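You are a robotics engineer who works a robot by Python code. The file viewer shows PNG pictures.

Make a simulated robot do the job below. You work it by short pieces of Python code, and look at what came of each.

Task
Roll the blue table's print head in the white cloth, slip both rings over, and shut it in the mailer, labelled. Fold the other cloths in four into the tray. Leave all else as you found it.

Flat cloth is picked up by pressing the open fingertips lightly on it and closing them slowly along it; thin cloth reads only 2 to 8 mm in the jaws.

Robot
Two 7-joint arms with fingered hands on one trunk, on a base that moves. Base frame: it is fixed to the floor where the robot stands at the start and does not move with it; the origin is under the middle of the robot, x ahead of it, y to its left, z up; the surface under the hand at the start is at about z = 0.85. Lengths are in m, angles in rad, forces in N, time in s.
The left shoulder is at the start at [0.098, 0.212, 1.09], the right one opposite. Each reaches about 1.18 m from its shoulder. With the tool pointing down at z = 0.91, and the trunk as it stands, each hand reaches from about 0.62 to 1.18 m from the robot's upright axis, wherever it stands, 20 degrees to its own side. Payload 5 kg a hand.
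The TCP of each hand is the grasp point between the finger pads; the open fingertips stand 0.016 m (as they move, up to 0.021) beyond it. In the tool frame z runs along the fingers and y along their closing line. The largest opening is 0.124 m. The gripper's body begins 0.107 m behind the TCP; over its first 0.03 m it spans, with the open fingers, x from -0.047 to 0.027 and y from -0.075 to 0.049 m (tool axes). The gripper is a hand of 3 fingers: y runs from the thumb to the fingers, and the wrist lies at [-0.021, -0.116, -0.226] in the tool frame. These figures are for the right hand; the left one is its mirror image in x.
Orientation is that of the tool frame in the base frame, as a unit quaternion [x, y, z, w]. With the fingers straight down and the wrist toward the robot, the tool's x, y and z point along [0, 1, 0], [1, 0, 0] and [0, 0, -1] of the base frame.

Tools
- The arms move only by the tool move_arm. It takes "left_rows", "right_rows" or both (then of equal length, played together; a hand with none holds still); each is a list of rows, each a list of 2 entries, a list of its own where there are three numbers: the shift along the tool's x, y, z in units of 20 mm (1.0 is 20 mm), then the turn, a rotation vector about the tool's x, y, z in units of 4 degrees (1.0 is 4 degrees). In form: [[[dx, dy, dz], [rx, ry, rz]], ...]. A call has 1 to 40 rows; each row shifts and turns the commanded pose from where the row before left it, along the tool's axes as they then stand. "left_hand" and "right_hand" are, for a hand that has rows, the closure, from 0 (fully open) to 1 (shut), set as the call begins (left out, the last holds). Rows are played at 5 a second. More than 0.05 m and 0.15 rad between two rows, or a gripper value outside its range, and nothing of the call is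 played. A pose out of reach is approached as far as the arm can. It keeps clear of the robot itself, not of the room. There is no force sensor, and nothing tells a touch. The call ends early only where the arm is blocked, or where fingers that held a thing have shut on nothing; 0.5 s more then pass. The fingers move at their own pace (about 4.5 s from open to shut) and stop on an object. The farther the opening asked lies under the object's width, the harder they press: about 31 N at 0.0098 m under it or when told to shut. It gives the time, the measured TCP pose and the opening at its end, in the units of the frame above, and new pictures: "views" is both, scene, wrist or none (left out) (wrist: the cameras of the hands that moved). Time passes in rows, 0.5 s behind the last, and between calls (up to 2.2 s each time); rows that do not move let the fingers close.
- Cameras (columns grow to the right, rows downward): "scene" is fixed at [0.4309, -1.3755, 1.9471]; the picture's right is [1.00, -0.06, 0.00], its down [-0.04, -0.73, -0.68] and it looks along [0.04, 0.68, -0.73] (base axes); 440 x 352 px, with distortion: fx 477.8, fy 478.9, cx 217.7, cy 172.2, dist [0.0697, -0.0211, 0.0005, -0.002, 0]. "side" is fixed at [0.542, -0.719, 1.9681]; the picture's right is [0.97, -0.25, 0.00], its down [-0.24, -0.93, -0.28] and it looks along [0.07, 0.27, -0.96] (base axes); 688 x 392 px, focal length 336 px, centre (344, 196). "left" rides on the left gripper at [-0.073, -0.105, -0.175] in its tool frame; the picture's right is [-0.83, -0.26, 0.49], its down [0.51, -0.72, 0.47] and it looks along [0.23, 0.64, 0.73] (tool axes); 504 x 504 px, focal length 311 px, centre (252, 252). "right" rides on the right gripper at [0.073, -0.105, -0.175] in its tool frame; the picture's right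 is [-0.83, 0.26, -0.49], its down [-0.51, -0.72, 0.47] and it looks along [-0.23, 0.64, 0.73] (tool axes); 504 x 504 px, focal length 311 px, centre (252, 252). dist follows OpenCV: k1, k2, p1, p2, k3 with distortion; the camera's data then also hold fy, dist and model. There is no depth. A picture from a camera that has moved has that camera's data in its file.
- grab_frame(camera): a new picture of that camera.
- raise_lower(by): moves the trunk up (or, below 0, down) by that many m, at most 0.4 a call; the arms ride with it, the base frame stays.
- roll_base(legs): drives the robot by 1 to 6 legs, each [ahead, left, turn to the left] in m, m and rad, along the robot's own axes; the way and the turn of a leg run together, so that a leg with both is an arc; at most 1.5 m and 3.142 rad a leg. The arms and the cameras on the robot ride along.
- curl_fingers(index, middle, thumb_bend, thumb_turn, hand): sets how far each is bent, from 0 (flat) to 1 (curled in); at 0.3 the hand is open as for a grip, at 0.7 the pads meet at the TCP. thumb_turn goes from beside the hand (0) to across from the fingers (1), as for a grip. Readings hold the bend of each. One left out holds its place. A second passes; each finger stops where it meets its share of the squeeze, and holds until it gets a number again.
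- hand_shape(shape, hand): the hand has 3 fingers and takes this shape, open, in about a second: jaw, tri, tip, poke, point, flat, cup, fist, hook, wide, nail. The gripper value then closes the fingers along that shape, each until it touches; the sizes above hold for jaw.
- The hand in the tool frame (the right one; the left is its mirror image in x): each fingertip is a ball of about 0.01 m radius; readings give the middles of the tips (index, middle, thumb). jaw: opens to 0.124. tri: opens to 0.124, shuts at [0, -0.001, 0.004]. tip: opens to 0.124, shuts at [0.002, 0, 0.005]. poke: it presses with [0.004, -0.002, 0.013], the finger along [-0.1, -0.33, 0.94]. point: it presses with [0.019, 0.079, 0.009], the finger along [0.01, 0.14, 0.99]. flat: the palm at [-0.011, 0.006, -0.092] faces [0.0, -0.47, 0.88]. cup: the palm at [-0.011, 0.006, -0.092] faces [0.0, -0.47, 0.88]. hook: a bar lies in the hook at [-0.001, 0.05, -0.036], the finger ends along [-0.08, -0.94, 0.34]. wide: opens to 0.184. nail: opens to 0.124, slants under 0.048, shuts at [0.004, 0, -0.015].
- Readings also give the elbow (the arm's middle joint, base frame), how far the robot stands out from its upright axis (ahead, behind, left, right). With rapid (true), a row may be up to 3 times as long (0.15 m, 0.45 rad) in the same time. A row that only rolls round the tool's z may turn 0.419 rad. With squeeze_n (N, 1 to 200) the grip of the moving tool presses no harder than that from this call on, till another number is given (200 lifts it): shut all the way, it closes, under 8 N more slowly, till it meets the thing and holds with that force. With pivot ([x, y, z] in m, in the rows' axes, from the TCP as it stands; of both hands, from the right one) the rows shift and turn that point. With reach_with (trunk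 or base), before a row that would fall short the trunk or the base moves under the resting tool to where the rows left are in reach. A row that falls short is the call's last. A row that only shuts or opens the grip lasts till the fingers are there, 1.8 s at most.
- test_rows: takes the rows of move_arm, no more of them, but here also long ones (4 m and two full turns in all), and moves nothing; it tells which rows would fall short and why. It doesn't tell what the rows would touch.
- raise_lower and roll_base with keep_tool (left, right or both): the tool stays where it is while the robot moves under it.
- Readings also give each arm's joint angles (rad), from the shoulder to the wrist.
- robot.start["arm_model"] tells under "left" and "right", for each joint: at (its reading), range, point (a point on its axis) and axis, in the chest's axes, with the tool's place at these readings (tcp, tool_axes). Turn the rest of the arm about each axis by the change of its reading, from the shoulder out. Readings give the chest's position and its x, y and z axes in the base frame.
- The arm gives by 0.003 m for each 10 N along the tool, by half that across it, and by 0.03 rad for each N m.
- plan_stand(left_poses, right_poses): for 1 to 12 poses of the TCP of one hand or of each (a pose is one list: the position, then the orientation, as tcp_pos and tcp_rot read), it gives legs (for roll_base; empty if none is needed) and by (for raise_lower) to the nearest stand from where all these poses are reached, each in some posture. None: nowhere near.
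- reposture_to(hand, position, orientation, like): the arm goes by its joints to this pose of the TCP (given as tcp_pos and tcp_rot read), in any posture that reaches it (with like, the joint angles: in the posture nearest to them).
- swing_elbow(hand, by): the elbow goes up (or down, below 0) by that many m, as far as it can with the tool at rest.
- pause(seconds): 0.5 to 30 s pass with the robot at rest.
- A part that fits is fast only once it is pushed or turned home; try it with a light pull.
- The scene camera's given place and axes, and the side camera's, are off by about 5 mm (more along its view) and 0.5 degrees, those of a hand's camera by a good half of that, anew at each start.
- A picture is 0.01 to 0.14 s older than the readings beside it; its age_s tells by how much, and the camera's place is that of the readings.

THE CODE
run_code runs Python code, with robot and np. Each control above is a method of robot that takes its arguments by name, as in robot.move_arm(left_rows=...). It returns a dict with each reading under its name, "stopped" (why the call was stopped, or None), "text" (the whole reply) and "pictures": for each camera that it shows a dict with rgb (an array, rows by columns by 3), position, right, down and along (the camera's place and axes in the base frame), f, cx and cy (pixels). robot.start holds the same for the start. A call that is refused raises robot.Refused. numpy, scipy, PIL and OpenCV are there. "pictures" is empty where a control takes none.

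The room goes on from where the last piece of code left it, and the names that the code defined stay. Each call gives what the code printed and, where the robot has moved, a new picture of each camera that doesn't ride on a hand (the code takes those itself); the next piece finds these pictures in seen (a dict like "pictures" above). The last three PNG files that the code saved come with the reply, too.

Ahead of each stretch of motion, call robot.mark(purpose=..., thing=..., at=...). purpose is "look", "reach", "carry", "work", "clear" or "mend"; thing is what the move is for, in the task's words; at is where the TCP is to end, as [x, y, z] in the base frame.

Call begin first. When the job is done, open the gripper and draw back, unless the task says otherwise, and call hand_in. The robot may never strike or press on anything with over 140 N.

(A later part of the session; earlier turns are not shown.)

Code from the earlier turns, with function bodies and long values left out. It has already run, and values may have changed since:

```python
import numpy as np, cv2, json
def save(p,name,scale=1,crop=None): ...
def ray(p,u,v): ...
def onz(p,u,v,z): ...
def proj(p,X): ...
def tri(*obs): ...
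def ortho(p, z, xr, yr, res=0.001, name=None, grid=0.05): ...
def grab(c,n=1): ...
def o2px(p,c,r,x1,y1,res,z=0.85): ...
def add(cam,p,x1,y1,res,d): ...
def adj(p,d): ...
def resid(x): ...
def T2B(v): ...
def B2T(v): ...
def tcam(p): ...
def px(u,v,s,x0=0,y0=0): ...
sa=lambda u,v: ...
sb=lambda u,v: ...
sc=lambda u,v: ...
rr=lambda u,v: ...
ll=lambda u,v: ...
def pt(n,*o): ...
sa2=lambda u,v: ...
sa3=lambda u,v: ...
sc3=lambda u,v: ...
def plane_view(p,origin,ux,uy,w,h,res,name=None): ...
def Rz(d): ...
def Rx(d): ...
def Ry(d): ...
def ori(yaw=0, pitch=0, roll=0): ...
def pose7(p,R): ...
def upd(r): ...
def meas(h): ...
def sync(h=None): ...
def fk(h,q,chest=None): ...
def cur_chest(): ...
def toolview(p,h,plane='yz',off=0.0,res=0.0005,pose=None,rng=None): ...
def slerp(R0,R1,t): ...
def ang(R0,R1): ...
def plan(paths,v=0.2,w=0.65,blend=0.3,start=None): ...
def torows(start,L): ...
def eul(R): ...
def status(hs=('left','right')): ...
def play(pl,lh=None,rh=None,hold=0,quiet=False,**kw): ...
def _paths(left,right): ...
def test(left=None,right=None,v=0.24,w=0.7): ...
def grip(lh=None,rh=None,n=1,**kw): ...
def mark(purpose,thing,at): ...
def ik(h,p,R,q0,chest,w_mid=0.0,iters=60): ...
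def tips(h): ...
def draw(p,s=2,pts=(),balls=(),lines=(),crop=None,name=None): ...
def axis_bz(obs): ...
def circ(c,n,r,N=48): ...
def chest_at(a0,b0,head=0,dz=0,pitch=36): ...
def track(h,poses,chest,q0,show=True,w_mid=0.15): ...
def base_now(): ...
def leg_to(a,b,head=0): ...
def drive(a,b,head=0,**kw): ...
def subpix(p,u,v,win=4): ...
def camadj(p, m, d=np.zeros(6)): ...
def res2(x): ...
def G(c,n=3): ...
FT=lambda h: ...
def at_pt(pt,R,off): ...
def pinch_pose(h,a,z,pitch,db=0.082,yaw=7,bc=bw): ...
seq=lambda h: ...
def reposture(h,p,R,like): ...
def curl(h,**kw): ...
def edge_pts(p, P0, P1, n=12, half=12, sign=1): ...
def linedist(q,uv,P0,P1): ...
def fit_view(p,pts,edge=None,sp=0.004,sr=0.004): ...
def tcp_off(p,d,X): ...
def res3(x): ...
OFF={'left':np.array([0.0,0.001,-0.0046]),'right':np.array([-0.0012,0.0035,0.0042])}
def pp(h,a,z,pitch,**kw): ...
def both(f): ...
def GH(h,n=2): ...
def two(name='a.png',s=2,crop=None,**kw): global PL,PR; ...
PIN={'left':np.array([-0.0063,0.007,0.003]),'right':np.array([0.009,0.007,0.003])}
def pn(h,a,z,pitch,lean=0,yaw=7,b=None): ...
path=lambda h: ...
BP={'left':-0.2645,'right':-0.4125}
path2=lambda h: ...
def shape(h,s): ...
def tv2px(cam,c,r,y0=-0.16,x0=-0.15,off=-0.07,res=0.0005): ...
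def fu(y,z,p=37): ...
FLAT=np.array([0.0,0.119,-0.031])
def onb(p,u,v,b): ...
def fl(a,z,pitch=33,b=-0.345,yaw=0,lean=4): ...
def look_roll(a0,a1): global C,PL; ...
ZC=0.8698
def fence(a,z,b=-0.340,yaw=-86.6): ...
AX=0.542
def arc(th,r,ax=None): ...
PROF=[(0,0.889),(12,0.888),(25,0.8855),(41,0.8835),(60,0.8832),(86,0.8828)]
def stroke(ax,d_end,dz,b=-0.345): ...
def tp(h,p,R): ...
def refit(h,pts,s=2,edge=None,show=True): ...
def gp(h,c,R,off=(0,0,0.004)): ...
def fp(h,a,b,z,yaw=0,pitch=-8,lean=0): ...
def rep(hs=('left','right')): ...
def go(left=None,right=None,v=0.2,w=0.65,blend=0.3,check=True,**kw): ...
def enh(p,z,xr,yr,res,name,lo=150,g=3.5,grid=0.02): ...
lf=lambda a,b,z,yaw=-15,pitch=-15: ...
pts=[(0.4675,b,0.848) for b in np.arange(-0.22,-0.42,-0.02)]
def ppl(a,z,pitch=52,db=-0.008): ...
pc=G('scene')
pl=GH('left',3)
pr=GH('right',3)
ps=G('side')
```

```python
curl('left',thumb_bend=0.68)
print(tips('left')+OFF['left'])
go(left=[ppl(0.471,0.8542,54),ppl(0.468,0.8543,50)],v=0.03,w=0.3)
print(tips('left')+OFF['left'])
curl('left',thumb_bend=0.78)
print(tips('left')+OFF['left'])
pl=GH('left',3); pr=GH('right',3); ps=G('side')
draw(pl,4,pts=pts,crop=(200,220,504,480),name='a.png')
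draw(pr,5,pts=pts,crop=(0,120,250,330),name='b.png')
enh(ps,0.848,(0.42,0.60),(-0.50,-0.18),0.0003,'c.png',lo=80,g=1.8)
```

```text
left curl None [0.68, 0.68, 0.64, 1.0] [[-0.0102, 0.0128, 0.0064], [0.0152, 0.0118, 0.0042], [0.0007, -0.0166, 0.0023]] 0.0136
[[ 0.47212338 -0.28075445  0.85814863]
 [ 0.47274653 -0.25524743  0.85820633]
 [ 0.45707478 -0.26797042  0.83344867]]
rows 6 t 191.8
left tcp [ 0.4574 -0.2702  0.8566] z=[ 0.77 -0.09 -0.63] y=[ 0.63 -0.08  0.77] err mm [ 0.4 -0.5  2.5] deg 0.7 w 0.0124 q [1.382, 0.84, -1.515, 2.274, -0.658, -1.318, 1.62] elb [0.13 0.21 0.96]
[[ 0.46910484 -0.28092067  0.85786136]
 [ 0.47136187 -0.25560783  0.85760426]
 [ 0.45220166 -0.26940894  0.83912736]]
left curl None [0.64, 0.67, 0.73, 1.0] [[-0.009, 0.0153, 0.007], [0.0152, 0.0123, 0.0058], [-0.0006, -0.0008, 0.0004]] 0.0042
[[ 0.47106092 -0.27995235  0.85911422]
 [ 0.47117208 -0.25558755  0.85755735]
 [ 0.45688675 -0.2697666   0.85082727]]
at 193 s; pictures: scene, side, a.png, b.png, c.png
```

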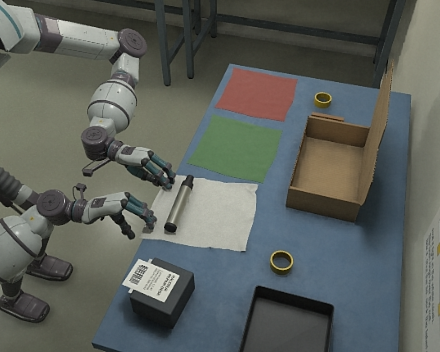

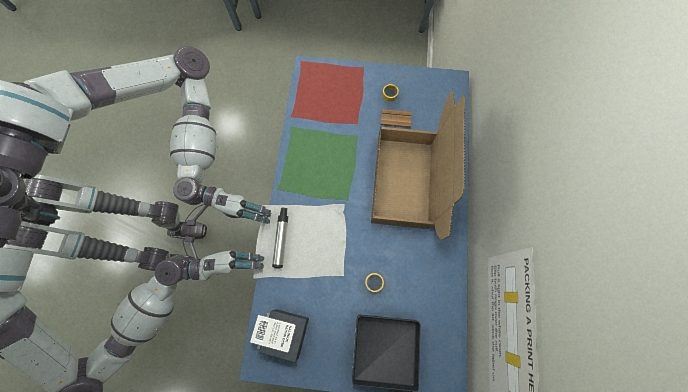

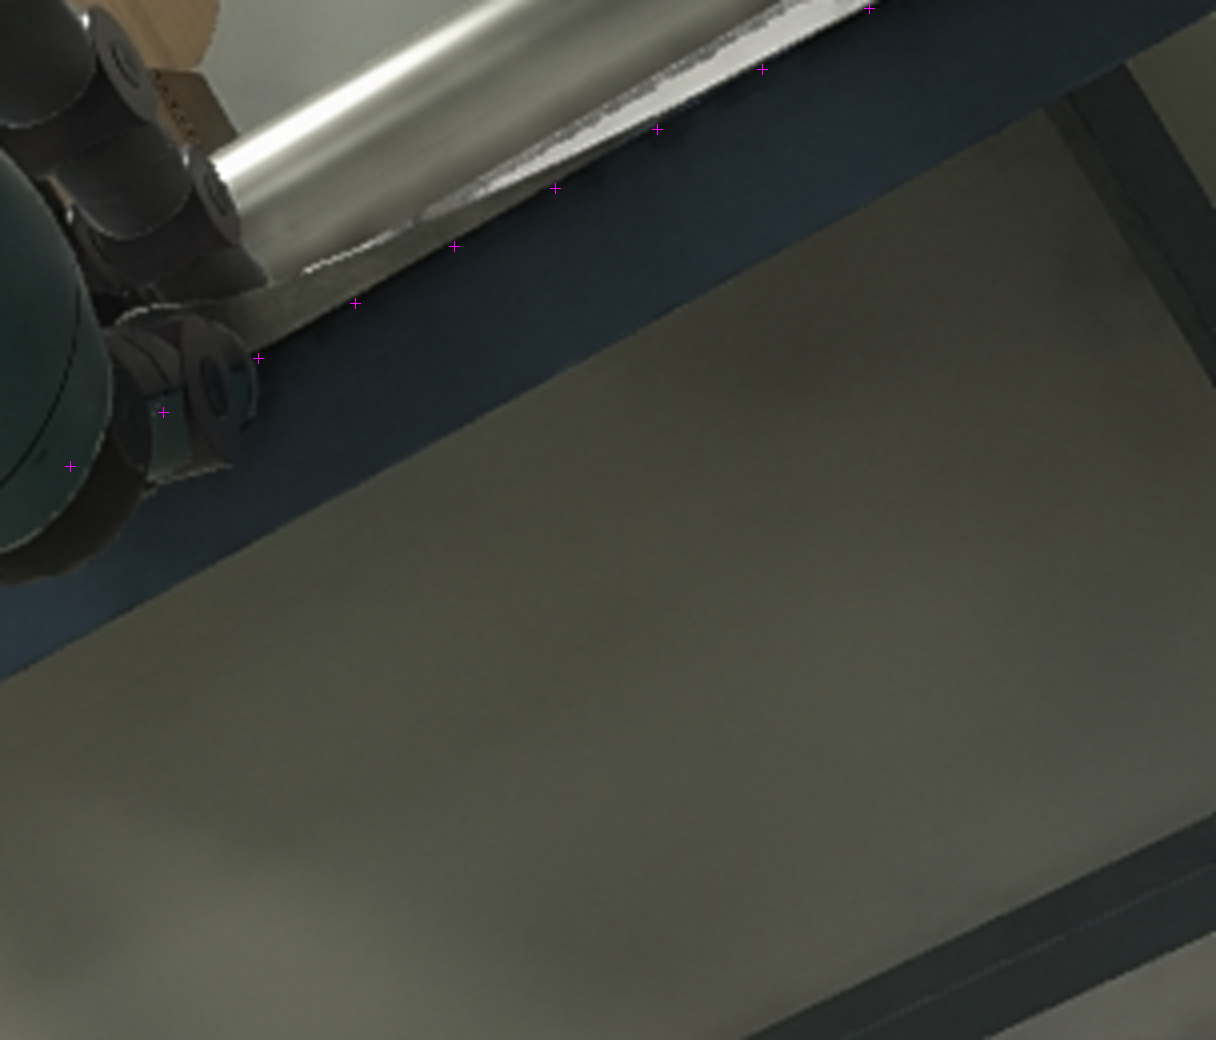

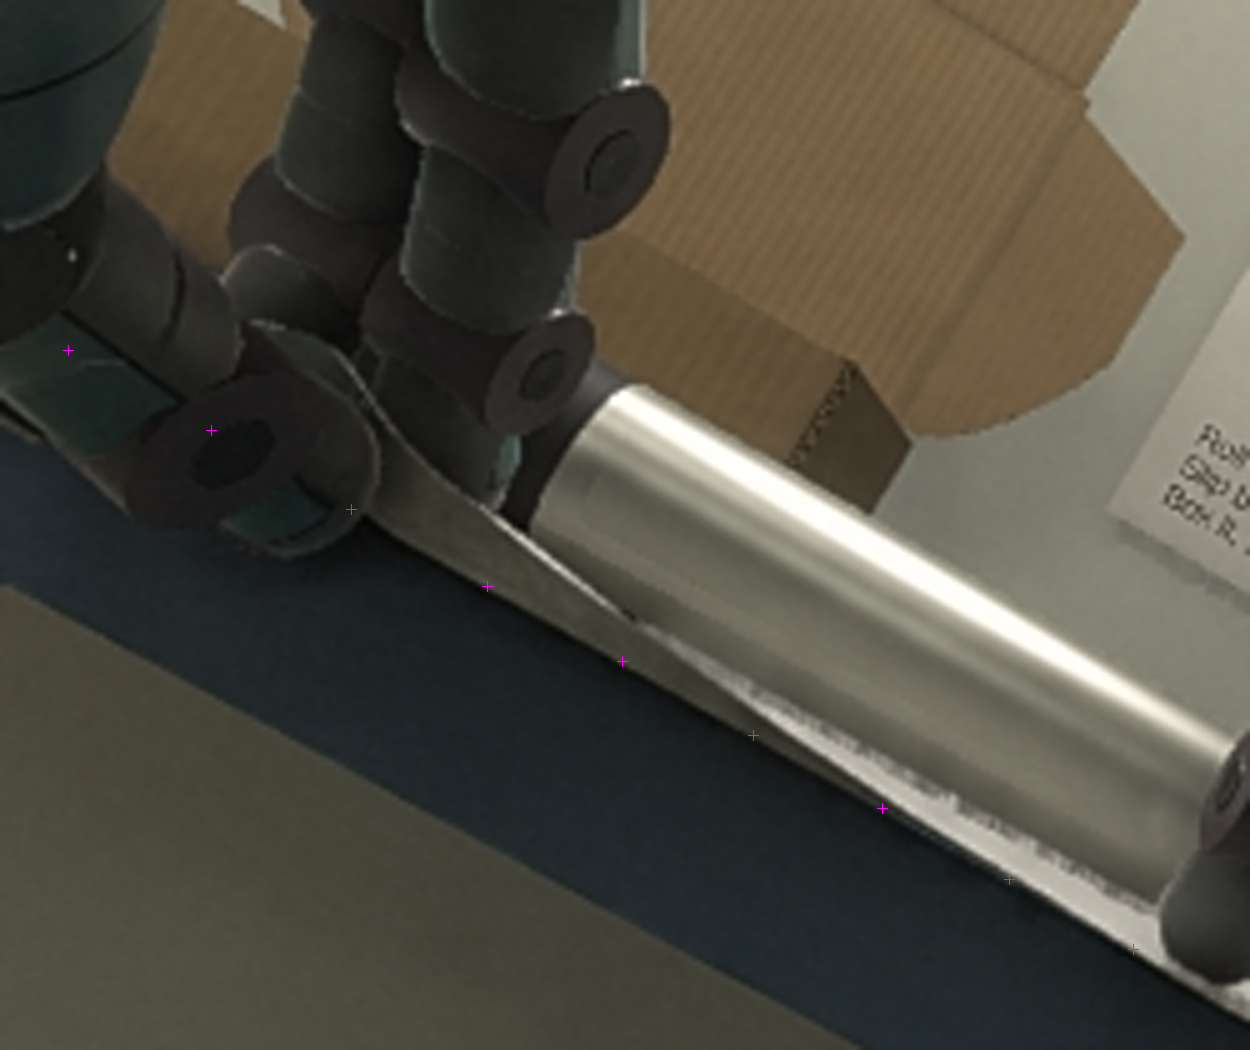

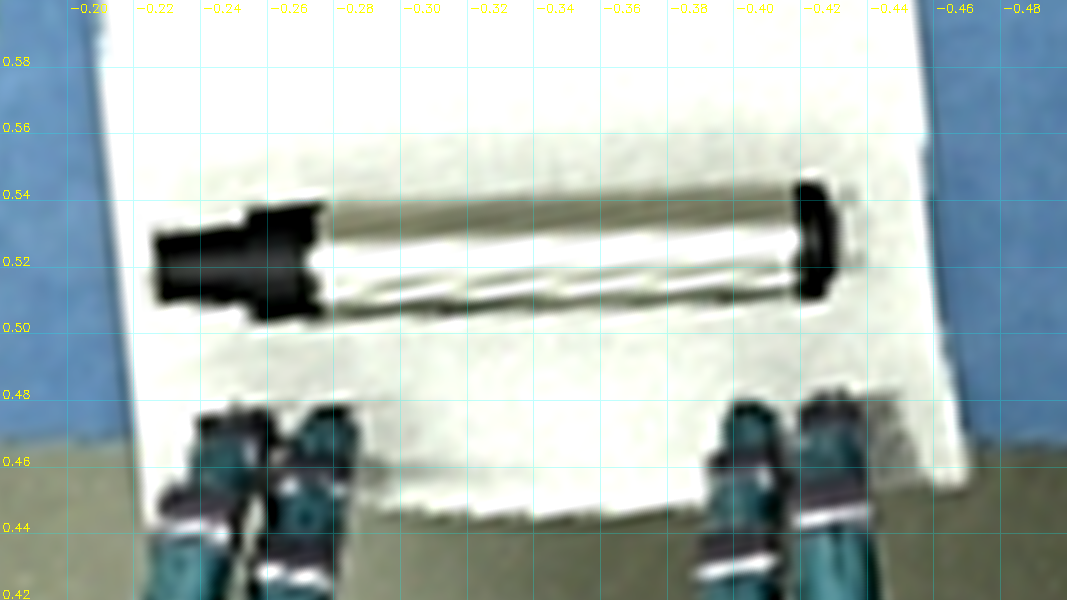

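```python
mark('reach','white cloth, near right edge',pp('right',0.469,0.857,50)[0])
go(right=[pp('right',0.4735,0.8562,52),pp('right',0.4685,0.8568,50)],v=0.03,w=0.3)
curl('right',thumb_bend=0.78)
print(tips('right')+OFF['right'])
pl=GH('left',3); pr=GH('right',3); ps=G('side')
draw(pl,4,pts=pts,crop=(250,180,504,400),name='a.png')
draw(pr,5,pts=pts,crop=(0,120,330,400),name='b.png')
enh(ps,0.866,(0.42,0.60),(-0.50,-0.18),0.0003,'c.png',lo=80,g=1.8,grid=0.01)
for h in ('left','right'):
    p,R=meas(h); print(h,p+R@PIN[h]+OFF[h])
```

```text
rows 3 t 193.7
right tcp [ 0.4573 -0.4225  0.8493] z=[ 0.76  0.1  -0.64] y=[0.64 0.08 0.77] err mm [-1.5  0.3  1.5] deg 0.5 w 0.0836 q [0.763, 0.73, -0.799, 2.283, -0.648, -0.956, 1.232] elb [-0.02 -0.84  0.83]
right curl None [0.66, 0.68, 0.76, 1.0] [[0.0091, 0.0134, 0.0059], [-0.0154, 0.0105, 0.0066], [0.004, -0.0047, 0.0005]] 0.0042
[[ 0.46805458 -0.40842788  0.86016292]
 [ 0.46992499 -0.43289535  0.85751824]
 [ 0.45308252 -0.41554704  0.84977375]]
left [ 0.46319158 -0.27622931  0.85521975]
right [ 0.46178655 -0.40935432  0.85712427]
at 195 s; pictures: scene, side, a.png, b.png, c.png
```

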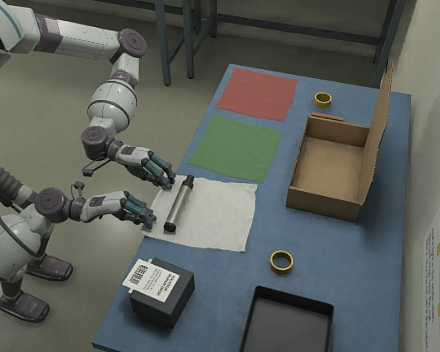

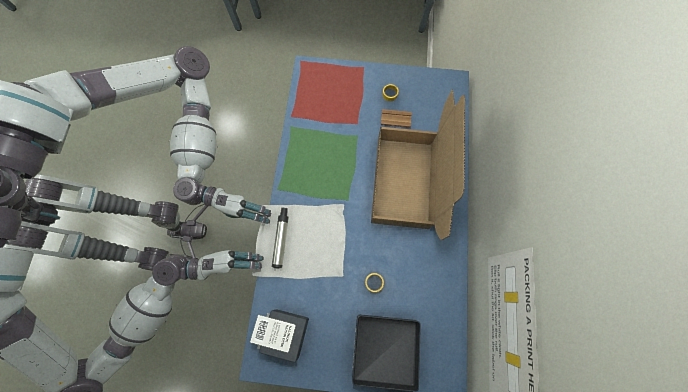

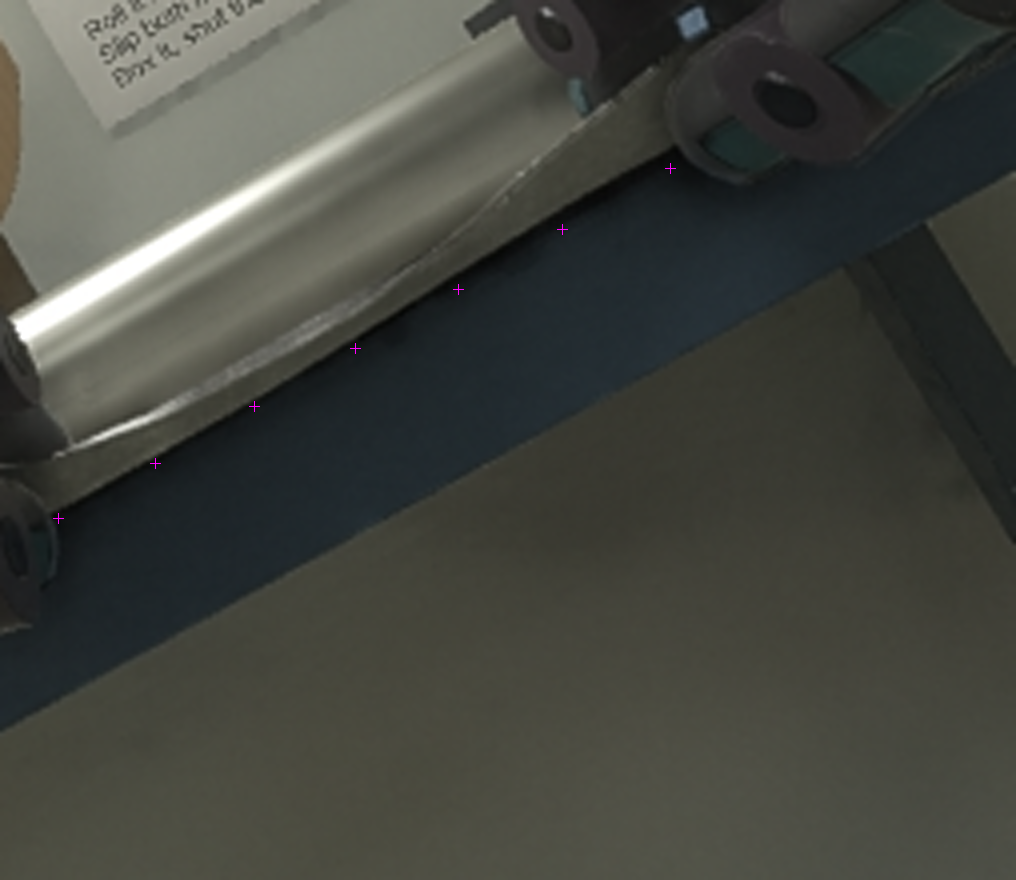

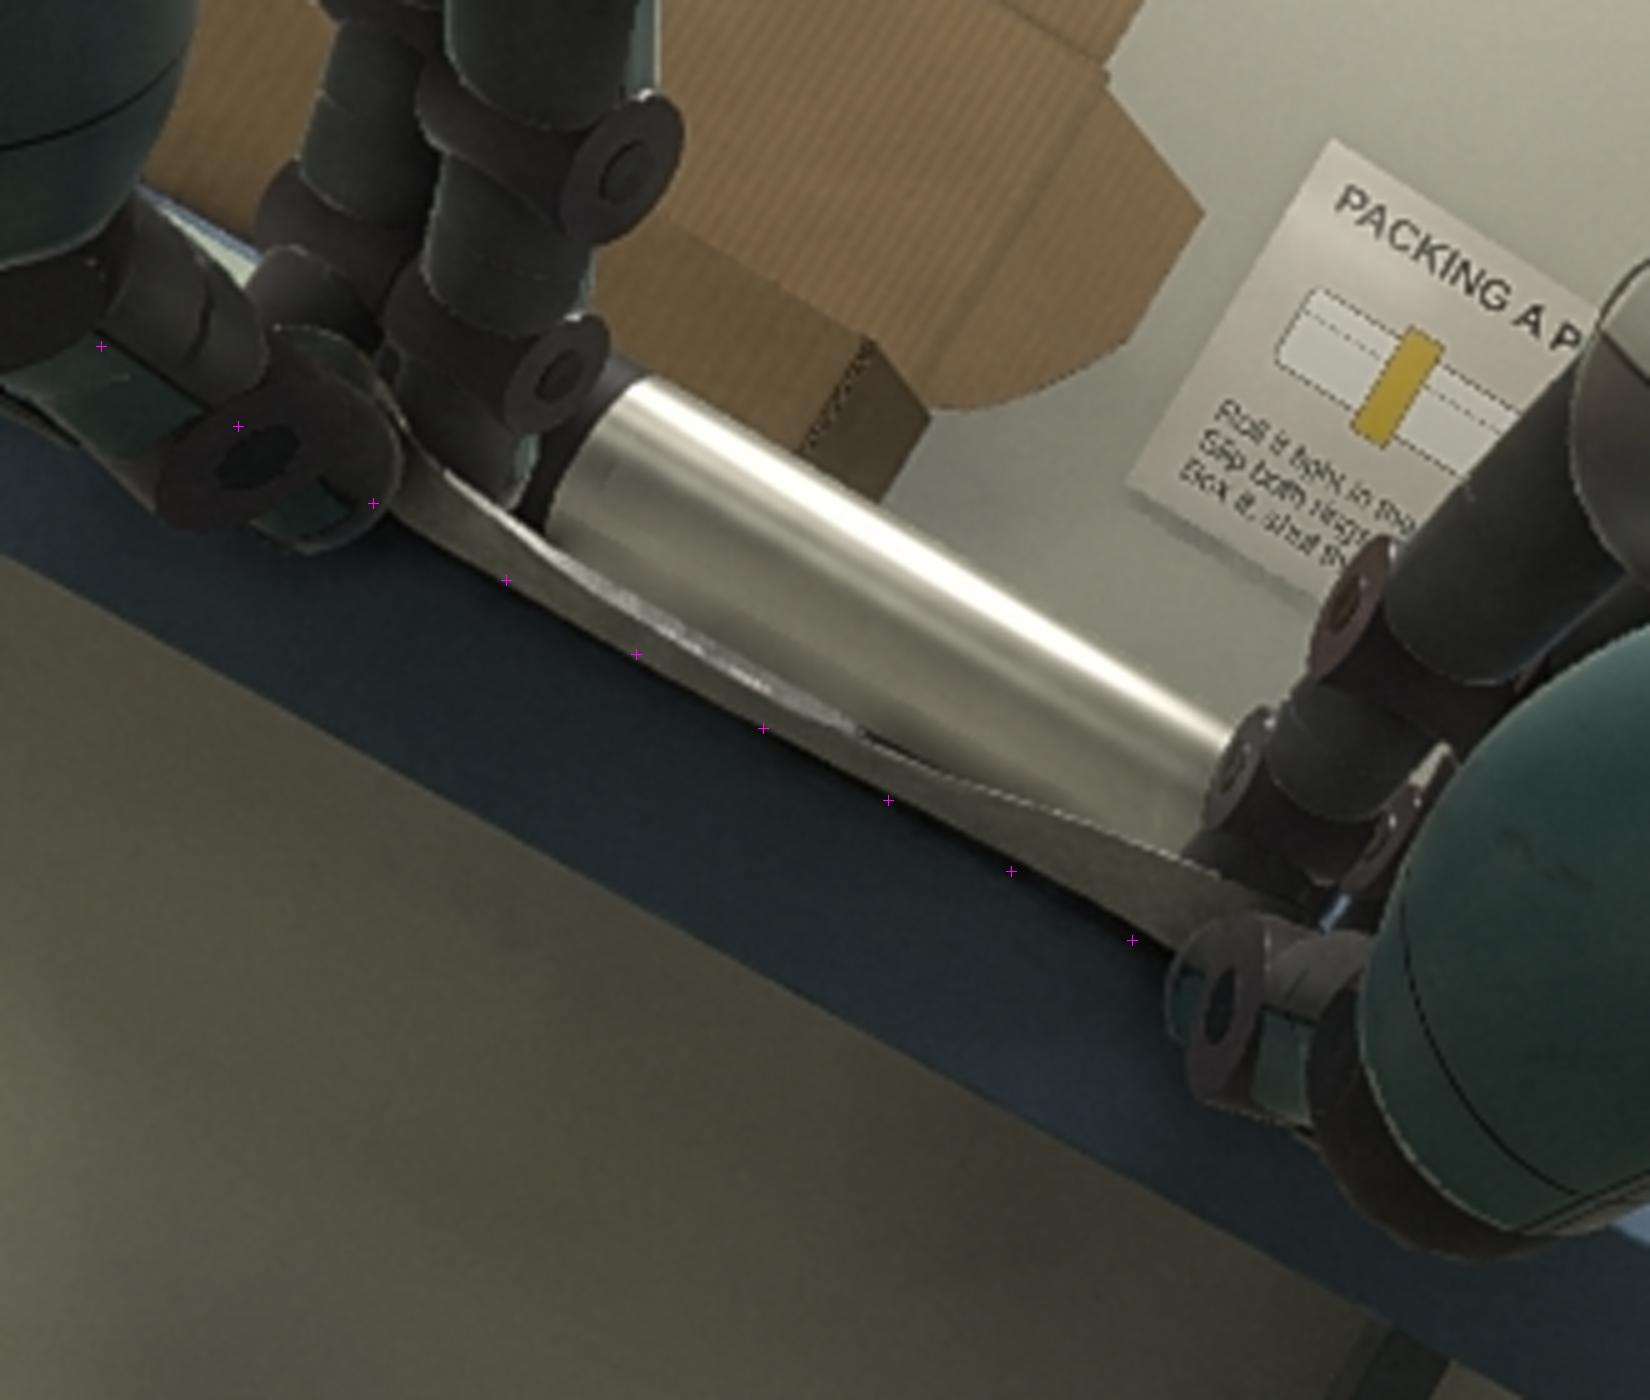

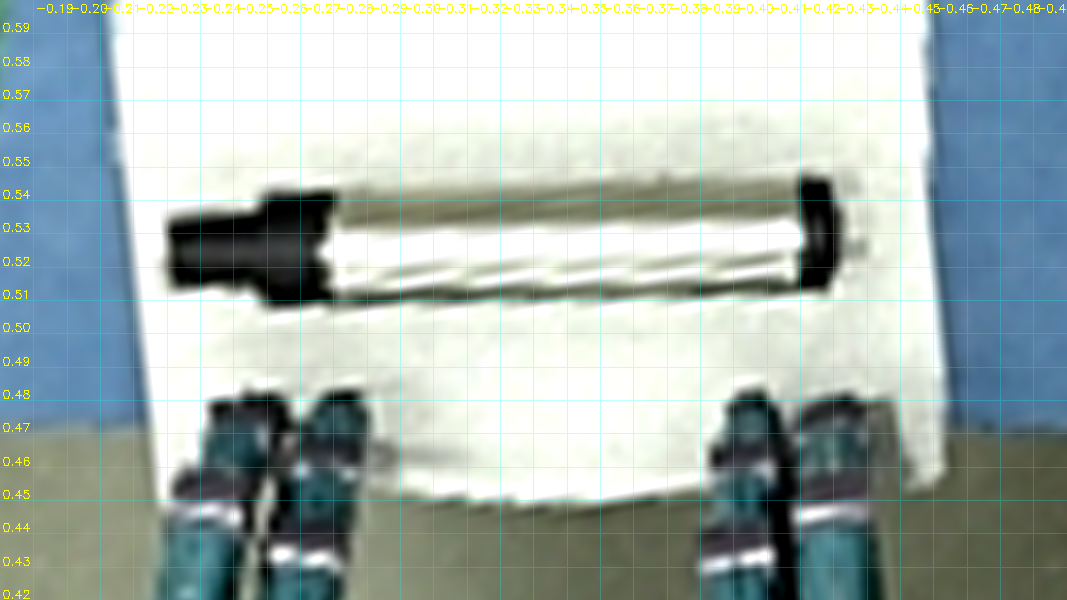

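```python
BP['left']=-0.2762; BP['right']=-0.4094
wp=[(0.462,0.868,50,0,0,0,0),(0.475,0.888,42,2,0.001,0,0),(0.495,0.903,32,5,0.002,0.001,0.0005),(0.5165,0.914,20,9,0.004,0.002,0.002),(0.541,0.917,10,11,0.005,0.003,0.005),(0.561,0.911,0,13,0.007,0.003,0.007),(0.571,0.895,-15,15,0.008,0.003,0.008)]
Lw=[pn('left',a,z,p,l,b=BP['left']+sp+sh) for a,z,p,l,dr,sp,sh in wp]
Rw=[pn('right',a+dr,z,p,l,b=BP['right']-sp+sh) for a,z,p,l,dr,sp,sh in wp]
mark('work','white cloth, drape its near edge over the print head',Rw[-1][0])
go(left=Lw,right=Rw,v=0.06,w=0.45)
look_roll(0.47,0.66)
for h in ('left','right'):
    p,R=meas(h); print(h,p+R@PIN[h]+OFF[h])
```

```text
rows 17 t 199.1
left tcp [ 0.5651 -0.2593  0.9042] z=[-0.27 -0.23 -0.93] y=[ 0.96 -0.12 -0.25] err mm [-0.3 -0.7  1.6] deg 0.5 w 0.0042 q [1.862, 0.724, -1.332, 1.731, 1.239, -1.244, 0.99] elb [0.24 0.17 1.1 ]
right tcp [ 0.5729 -0.4172  0.8943] z=[-0.28  0.23 -0.93] y=[ 0.96  0.12 -0.26] err mm [-1.8  1.   1.1] deg 0.5 w 0.0034 q [1.471, 0.562, -0.761, 1.705, 0.976, -1.566, 0.78] elb [ 0.22 -0.78  0.96]
left [ 0.57069512 -0.26588503  0.89664826]
right [ 0.57711272 -0.4034085   0.89621445]
at 199 s; pictures: scene, side, a.png, b.png, c.png
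```

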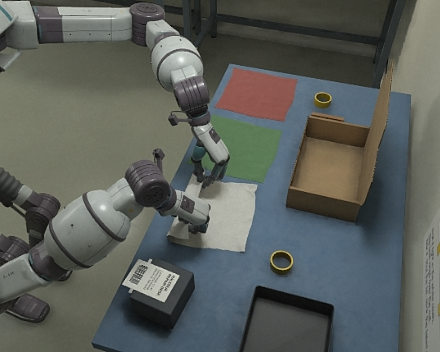

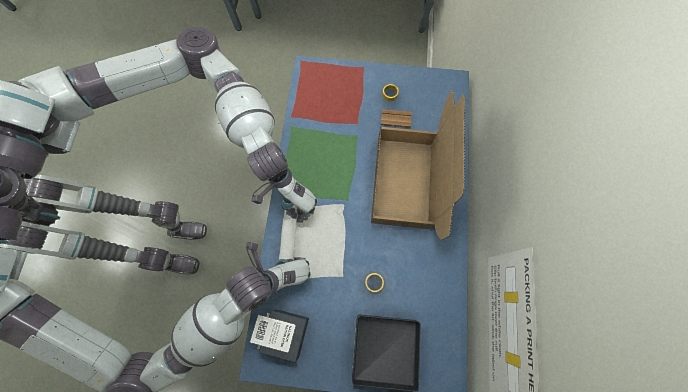

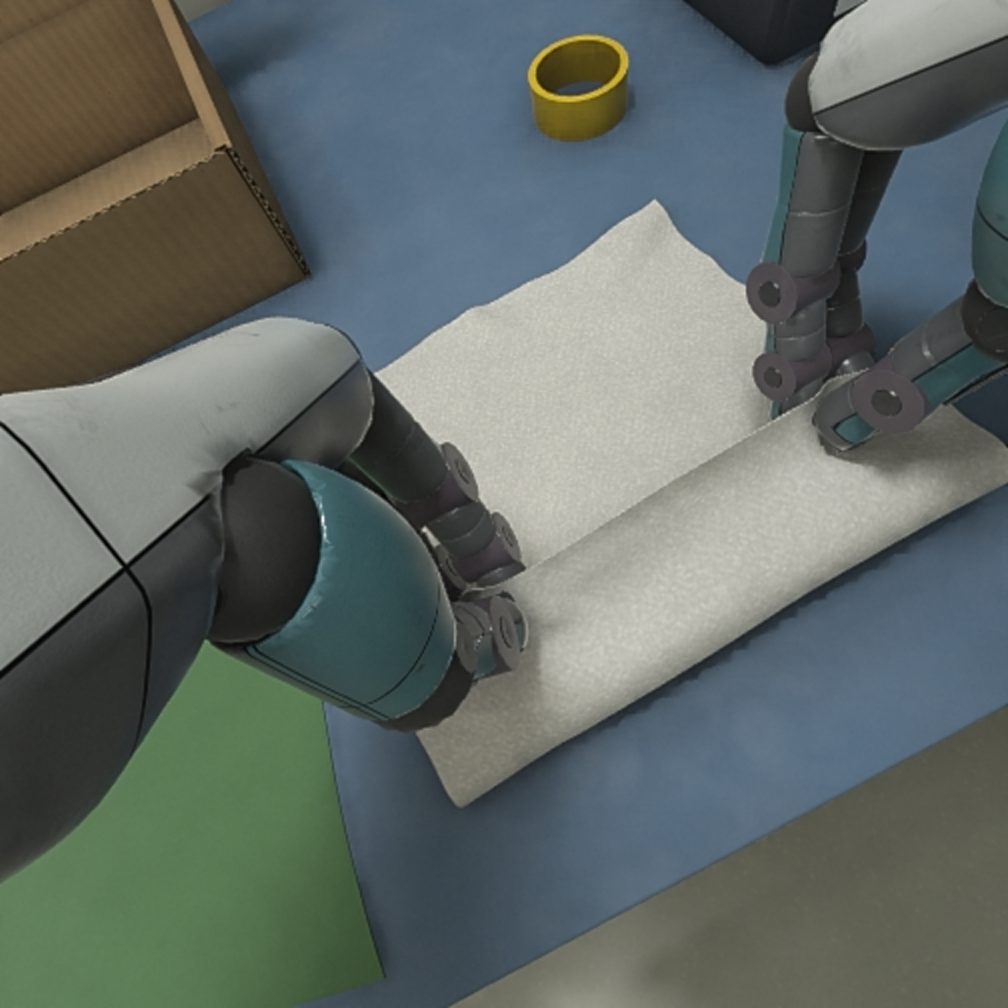

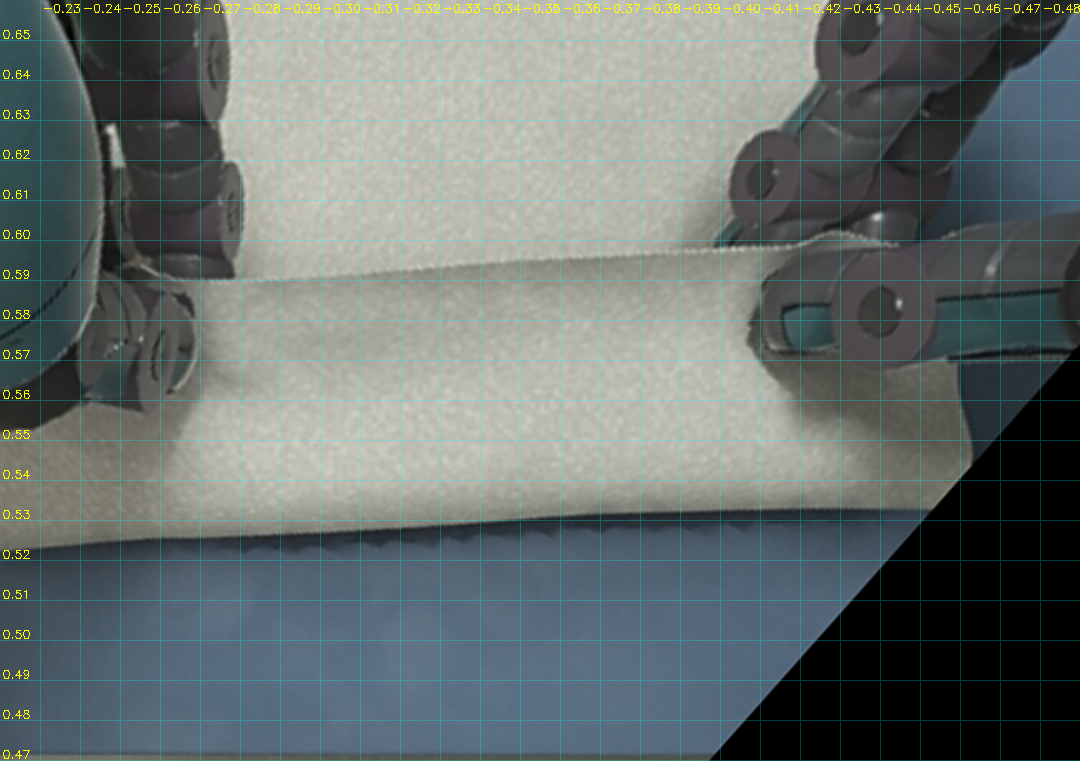

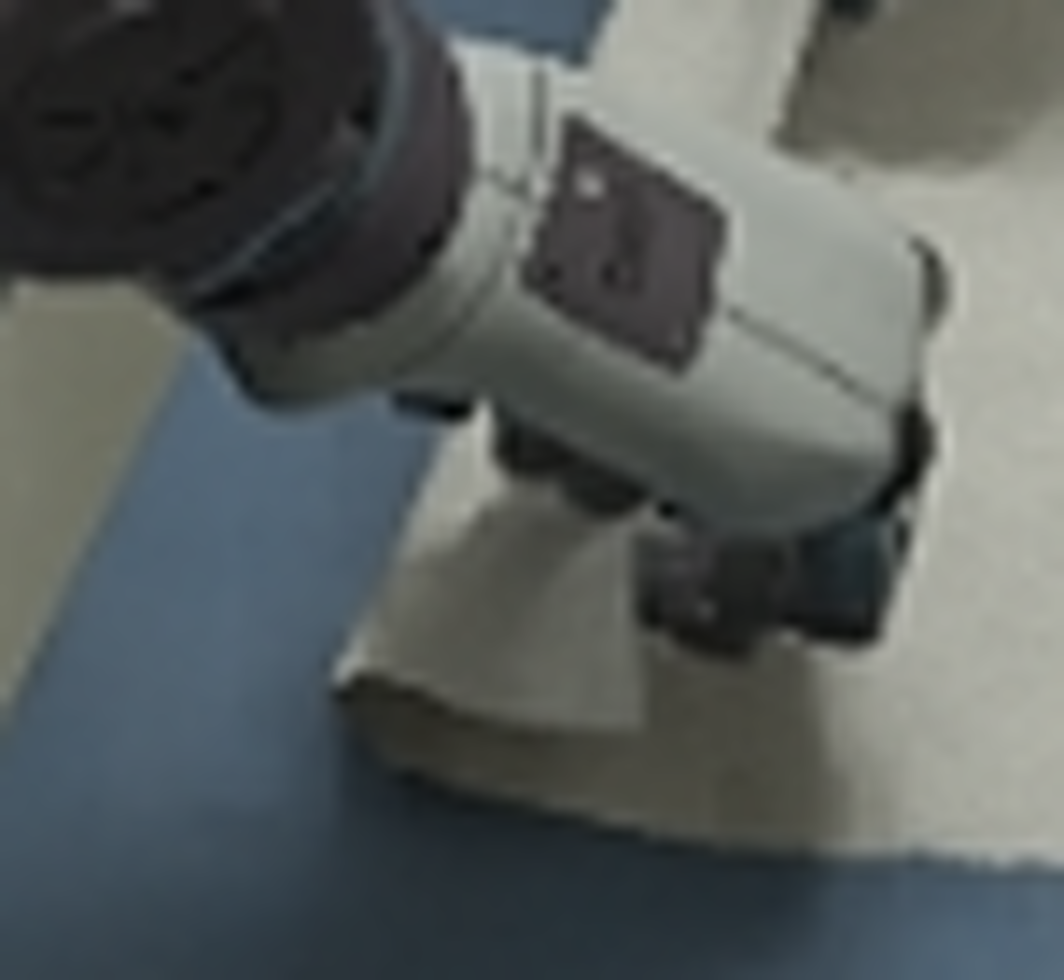

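```python
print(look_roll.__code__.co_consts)
ps=G('side'); pl=GH('left')
def sil(p,zp,a_pl,b,R,zc):
    # silhouette seen at (a_pl,b) on plane zp -> axis a (near side)
    c=p['position']; d=np.array([a_pl-c[0],zp-c[2]]); d/=np.linalg.norm(d)
    n=np.array([-d[1],d[0]])   # normal pointing +a
    if n[0]<0:n=-n
    return a_pl+(R-n[1]*(zc-zp))/n[0]
enh(ps,0.866,(0.47,0.63),(-0.50,-0.18),0.00025,'a.png',lo=40,g=1.4,grid=0.01)
enh(pl,0.866,(0.47,0.63),(-0.50,-0.18),0.00025,'b.png',lo=40,g=1.4,grid=0.01)
print(pl['position'],ps['position'])
```

```text
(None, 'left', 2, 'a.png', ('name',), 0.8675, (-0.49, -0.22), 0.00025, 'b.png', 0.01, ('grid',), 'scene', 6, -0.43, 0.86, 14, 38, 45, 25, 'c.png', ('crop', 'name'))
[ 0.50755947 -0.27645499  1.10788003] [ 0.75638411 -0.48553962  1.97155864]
at 199 s; pictures: a.png, b.png
```

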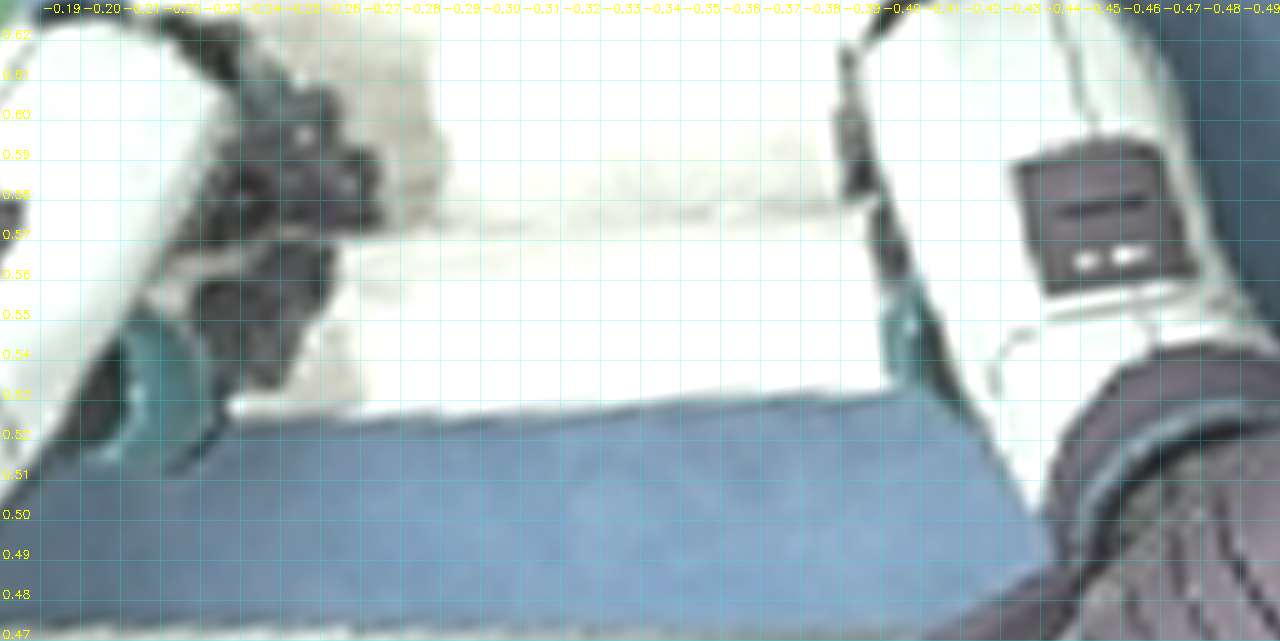

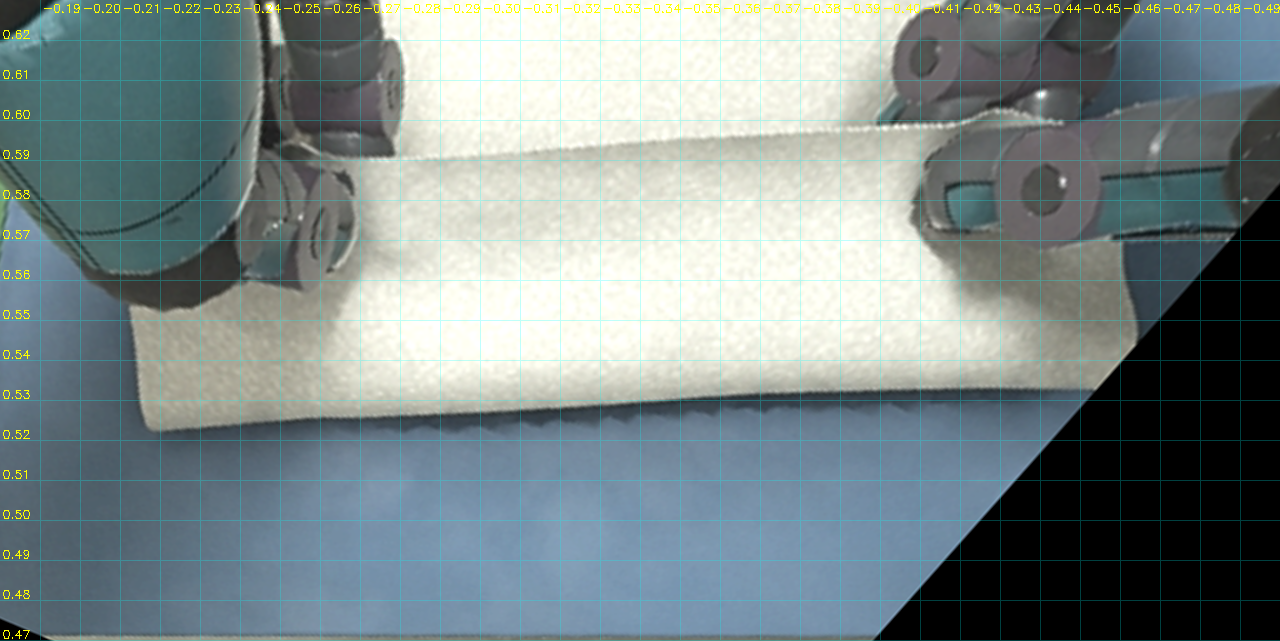

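```python
mark('clear','white cloth, draped edge',pn('right',0.585,0.95,-5,10,b=-0.40)[0])
curl('left',index=0.5,middle=0.5,thumb_bend=0.69)
curl('right',index=0.5,middle=0.5,thumb_bend=0.69)
go(left=[pn('left',0.575,0.915,-15,15,b=-0.263),pn('left',0.59,0.945,-10,12,b=-0.255)],right=[pn('right',0.582,0.915,-15,15,b=-0.405),pn('right',0.575,0.955,0,10,b=-0.405)],v=0.08)
look_roll(0.47,0.66)
p,R=fence(0.6,0.87); print(p,R)
p,R=fl(0.6,0.885); print(p,R,FLAT)
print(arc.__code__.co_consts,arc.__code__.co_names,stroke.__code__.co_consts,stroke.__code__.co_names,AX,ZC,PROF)
```

```text
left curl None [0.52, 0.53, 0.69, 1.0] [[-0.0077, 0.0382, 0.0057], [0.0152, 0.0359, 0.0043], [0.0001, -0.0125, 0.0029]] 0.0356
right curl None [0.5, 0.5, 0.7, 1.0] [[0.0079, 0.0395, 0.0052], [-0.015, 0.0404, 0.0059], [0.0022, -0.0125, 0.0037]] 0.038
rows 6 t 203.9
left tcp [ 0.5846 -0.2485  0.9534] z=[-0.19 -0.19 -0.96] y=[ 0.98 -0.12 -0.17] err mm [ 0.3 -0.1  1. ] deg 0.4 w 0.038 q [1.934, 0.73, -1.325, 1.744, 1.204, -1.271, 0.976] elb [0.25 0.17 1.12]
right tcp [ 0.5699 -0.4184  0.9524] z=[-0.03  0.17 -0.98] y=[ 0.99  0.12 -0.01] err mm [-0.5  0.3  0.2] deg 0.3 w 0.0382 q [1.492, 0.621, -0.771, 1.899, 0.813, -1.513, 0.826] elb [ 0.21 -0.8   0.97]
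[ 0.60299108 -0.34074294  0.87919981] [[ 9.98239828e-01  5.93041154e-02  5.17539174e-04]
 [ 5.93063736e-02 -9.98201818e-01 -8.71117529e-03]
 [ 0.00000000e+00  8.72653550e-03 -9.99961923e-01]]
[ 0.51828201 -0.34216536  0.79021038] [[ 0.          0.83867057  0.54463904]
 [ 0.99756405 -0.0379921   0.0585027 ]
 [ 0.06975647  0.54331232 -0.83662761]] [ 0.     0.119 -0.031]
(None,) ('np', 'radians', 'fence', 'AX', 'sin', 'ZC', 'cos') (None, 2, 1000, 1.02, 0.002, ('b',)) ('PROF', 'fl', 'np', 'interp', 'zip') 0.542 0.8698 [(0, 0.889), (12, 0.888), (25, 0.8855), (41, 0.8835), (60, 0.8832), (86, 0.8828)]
at 204 s; pictures: scene, side, a.png, b.png, c.png
```

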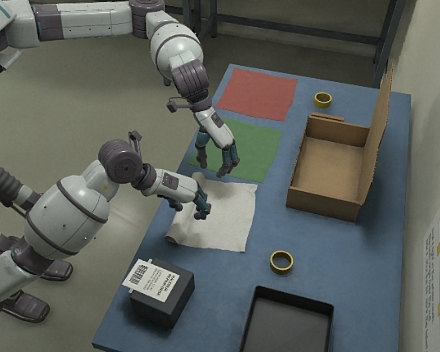

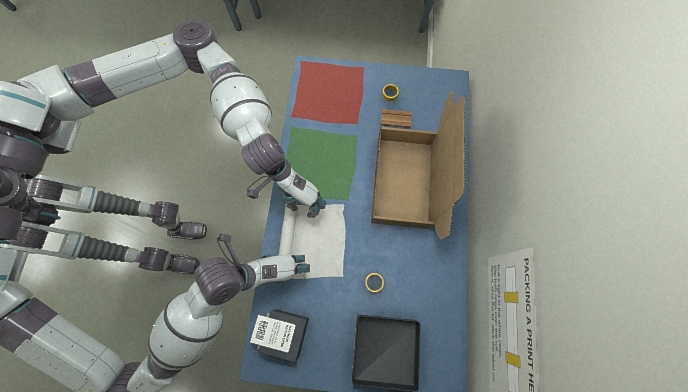

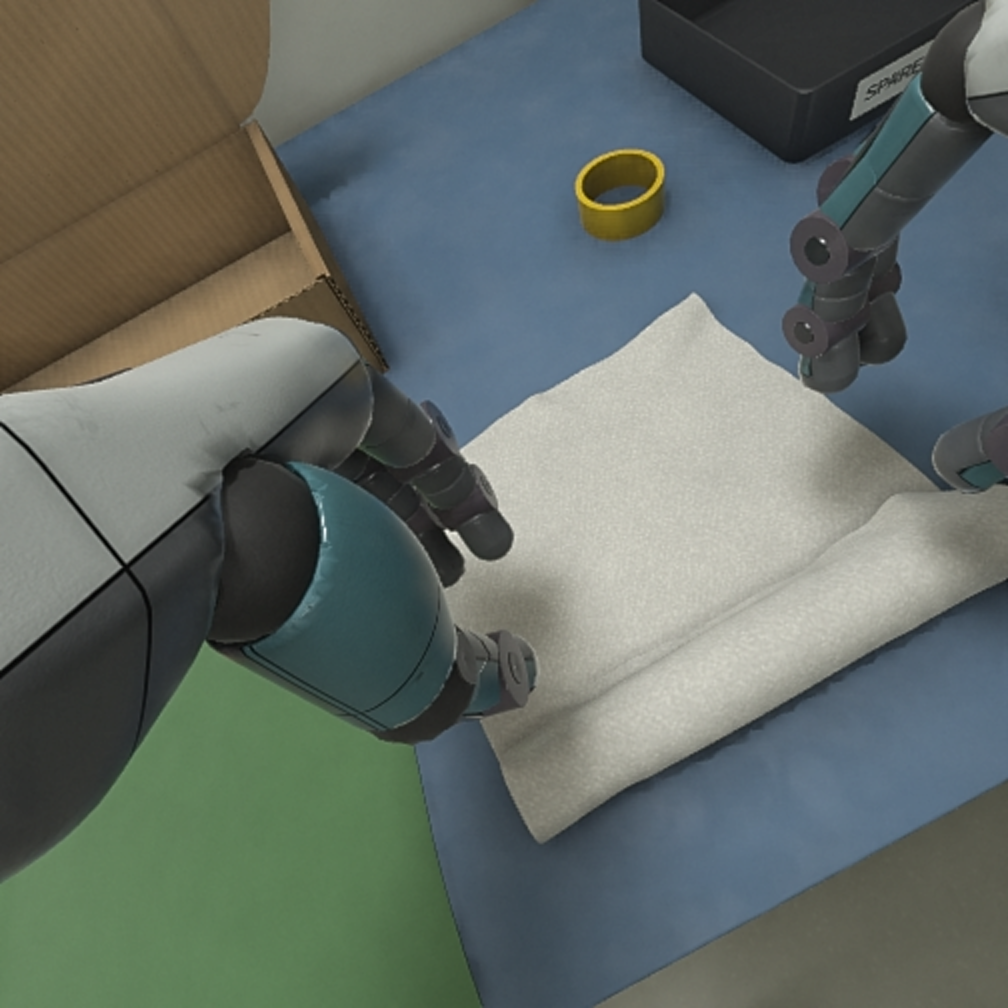

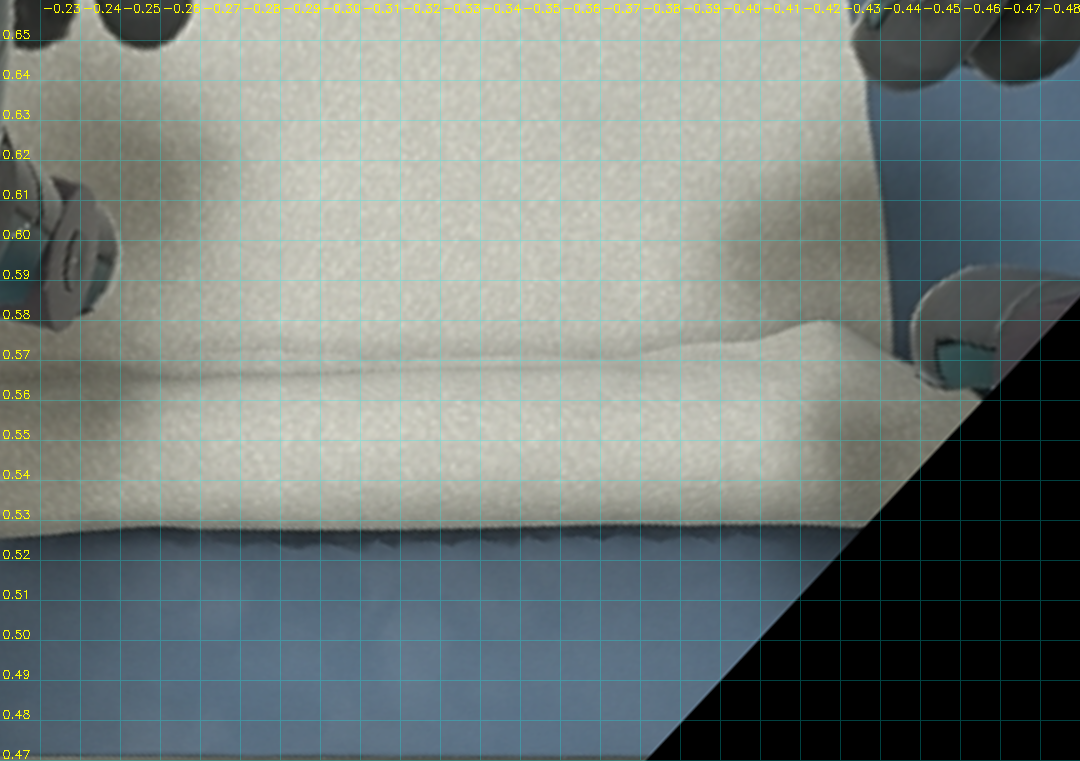

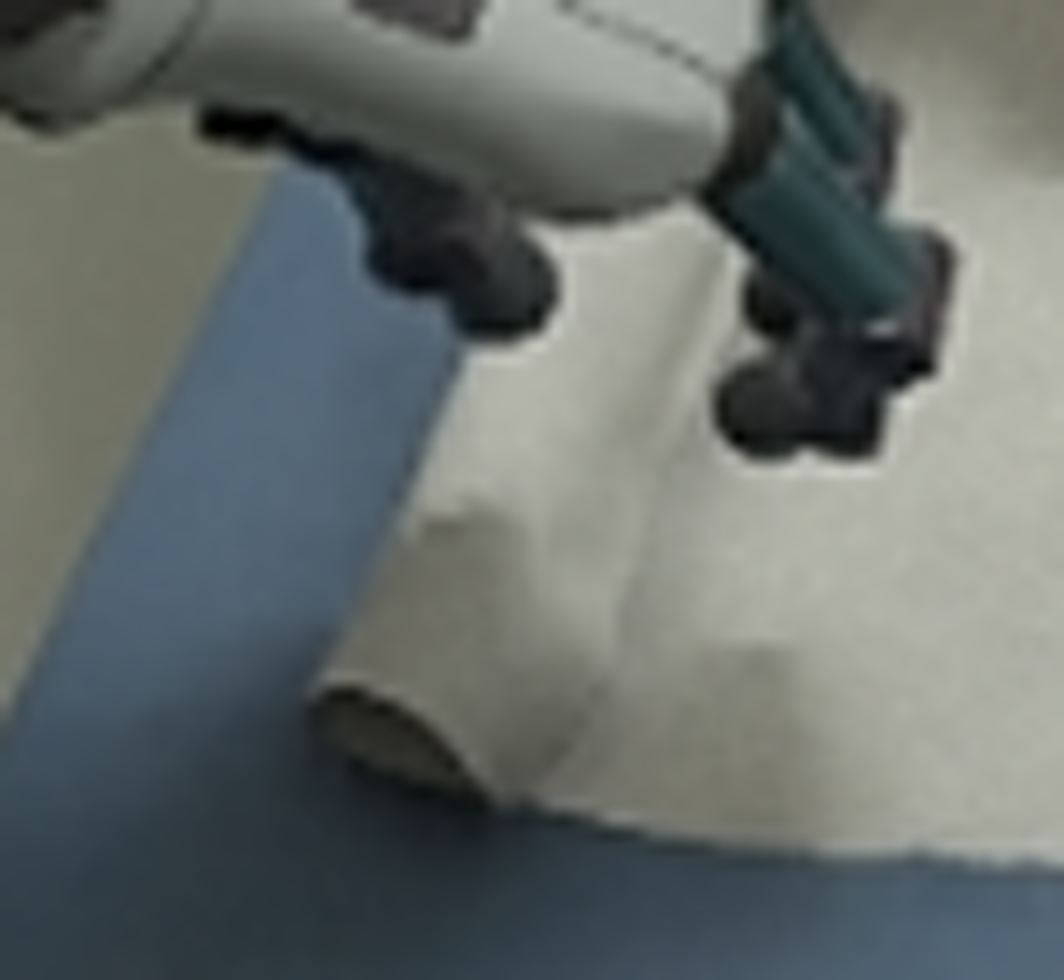

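```python
status()
ps=G('side'); pl=GH('left'); pr=GH('right')
enh(ps,0.866,(0.49,0.63),(-0.50,-0.18),0.00025,'a.png',lo=130,g=2.6,grid=0.01)
enh(pl,0.866,(0.49,0.63),(-0.50,-0.18),0.00025,'b.png',lo=110,g=2.4,grid=0.01)
enh(pr,0.866,(0.49,0.63),(-0.50,-0.18),0.00025,'c.png',lo=110,g=2.4,grid=0.01)
print(pl['position'],pr['position'])
```

```text
left tcp [ 0.5846 -0.2485  0.9534] z=[-0.19 -0.19 -0.96] y=[ 0.98 -0.12 -0.17] err mm [ 0.3 -0.1  1. ] deg 0.4 w 0.038 q [1.934, 0.73, -1.325, 1.744, 1.204, -1.271, 0.976] elb [0.25 0.17 1.12]
right tcp [ 0.5699 -0.4184  0.9524] z=[-0.03  0.17 -0.98] y=[ 0.99  0.12 -0.01] err mm [-0.5  0.3  0.2] deg 0.3 w 0.0382 q [1.492, 0.621, -0.771, 1.899, 0.813, -1.513, 0.826] elb [ 0.21 -0.8   0.97]
[ 0.5078827  -0.27322848  1.15057271] [ 0.45884583 -0.38702144  1.14530445]
at 204 s; pictures: a.png, b.png, c.png
```

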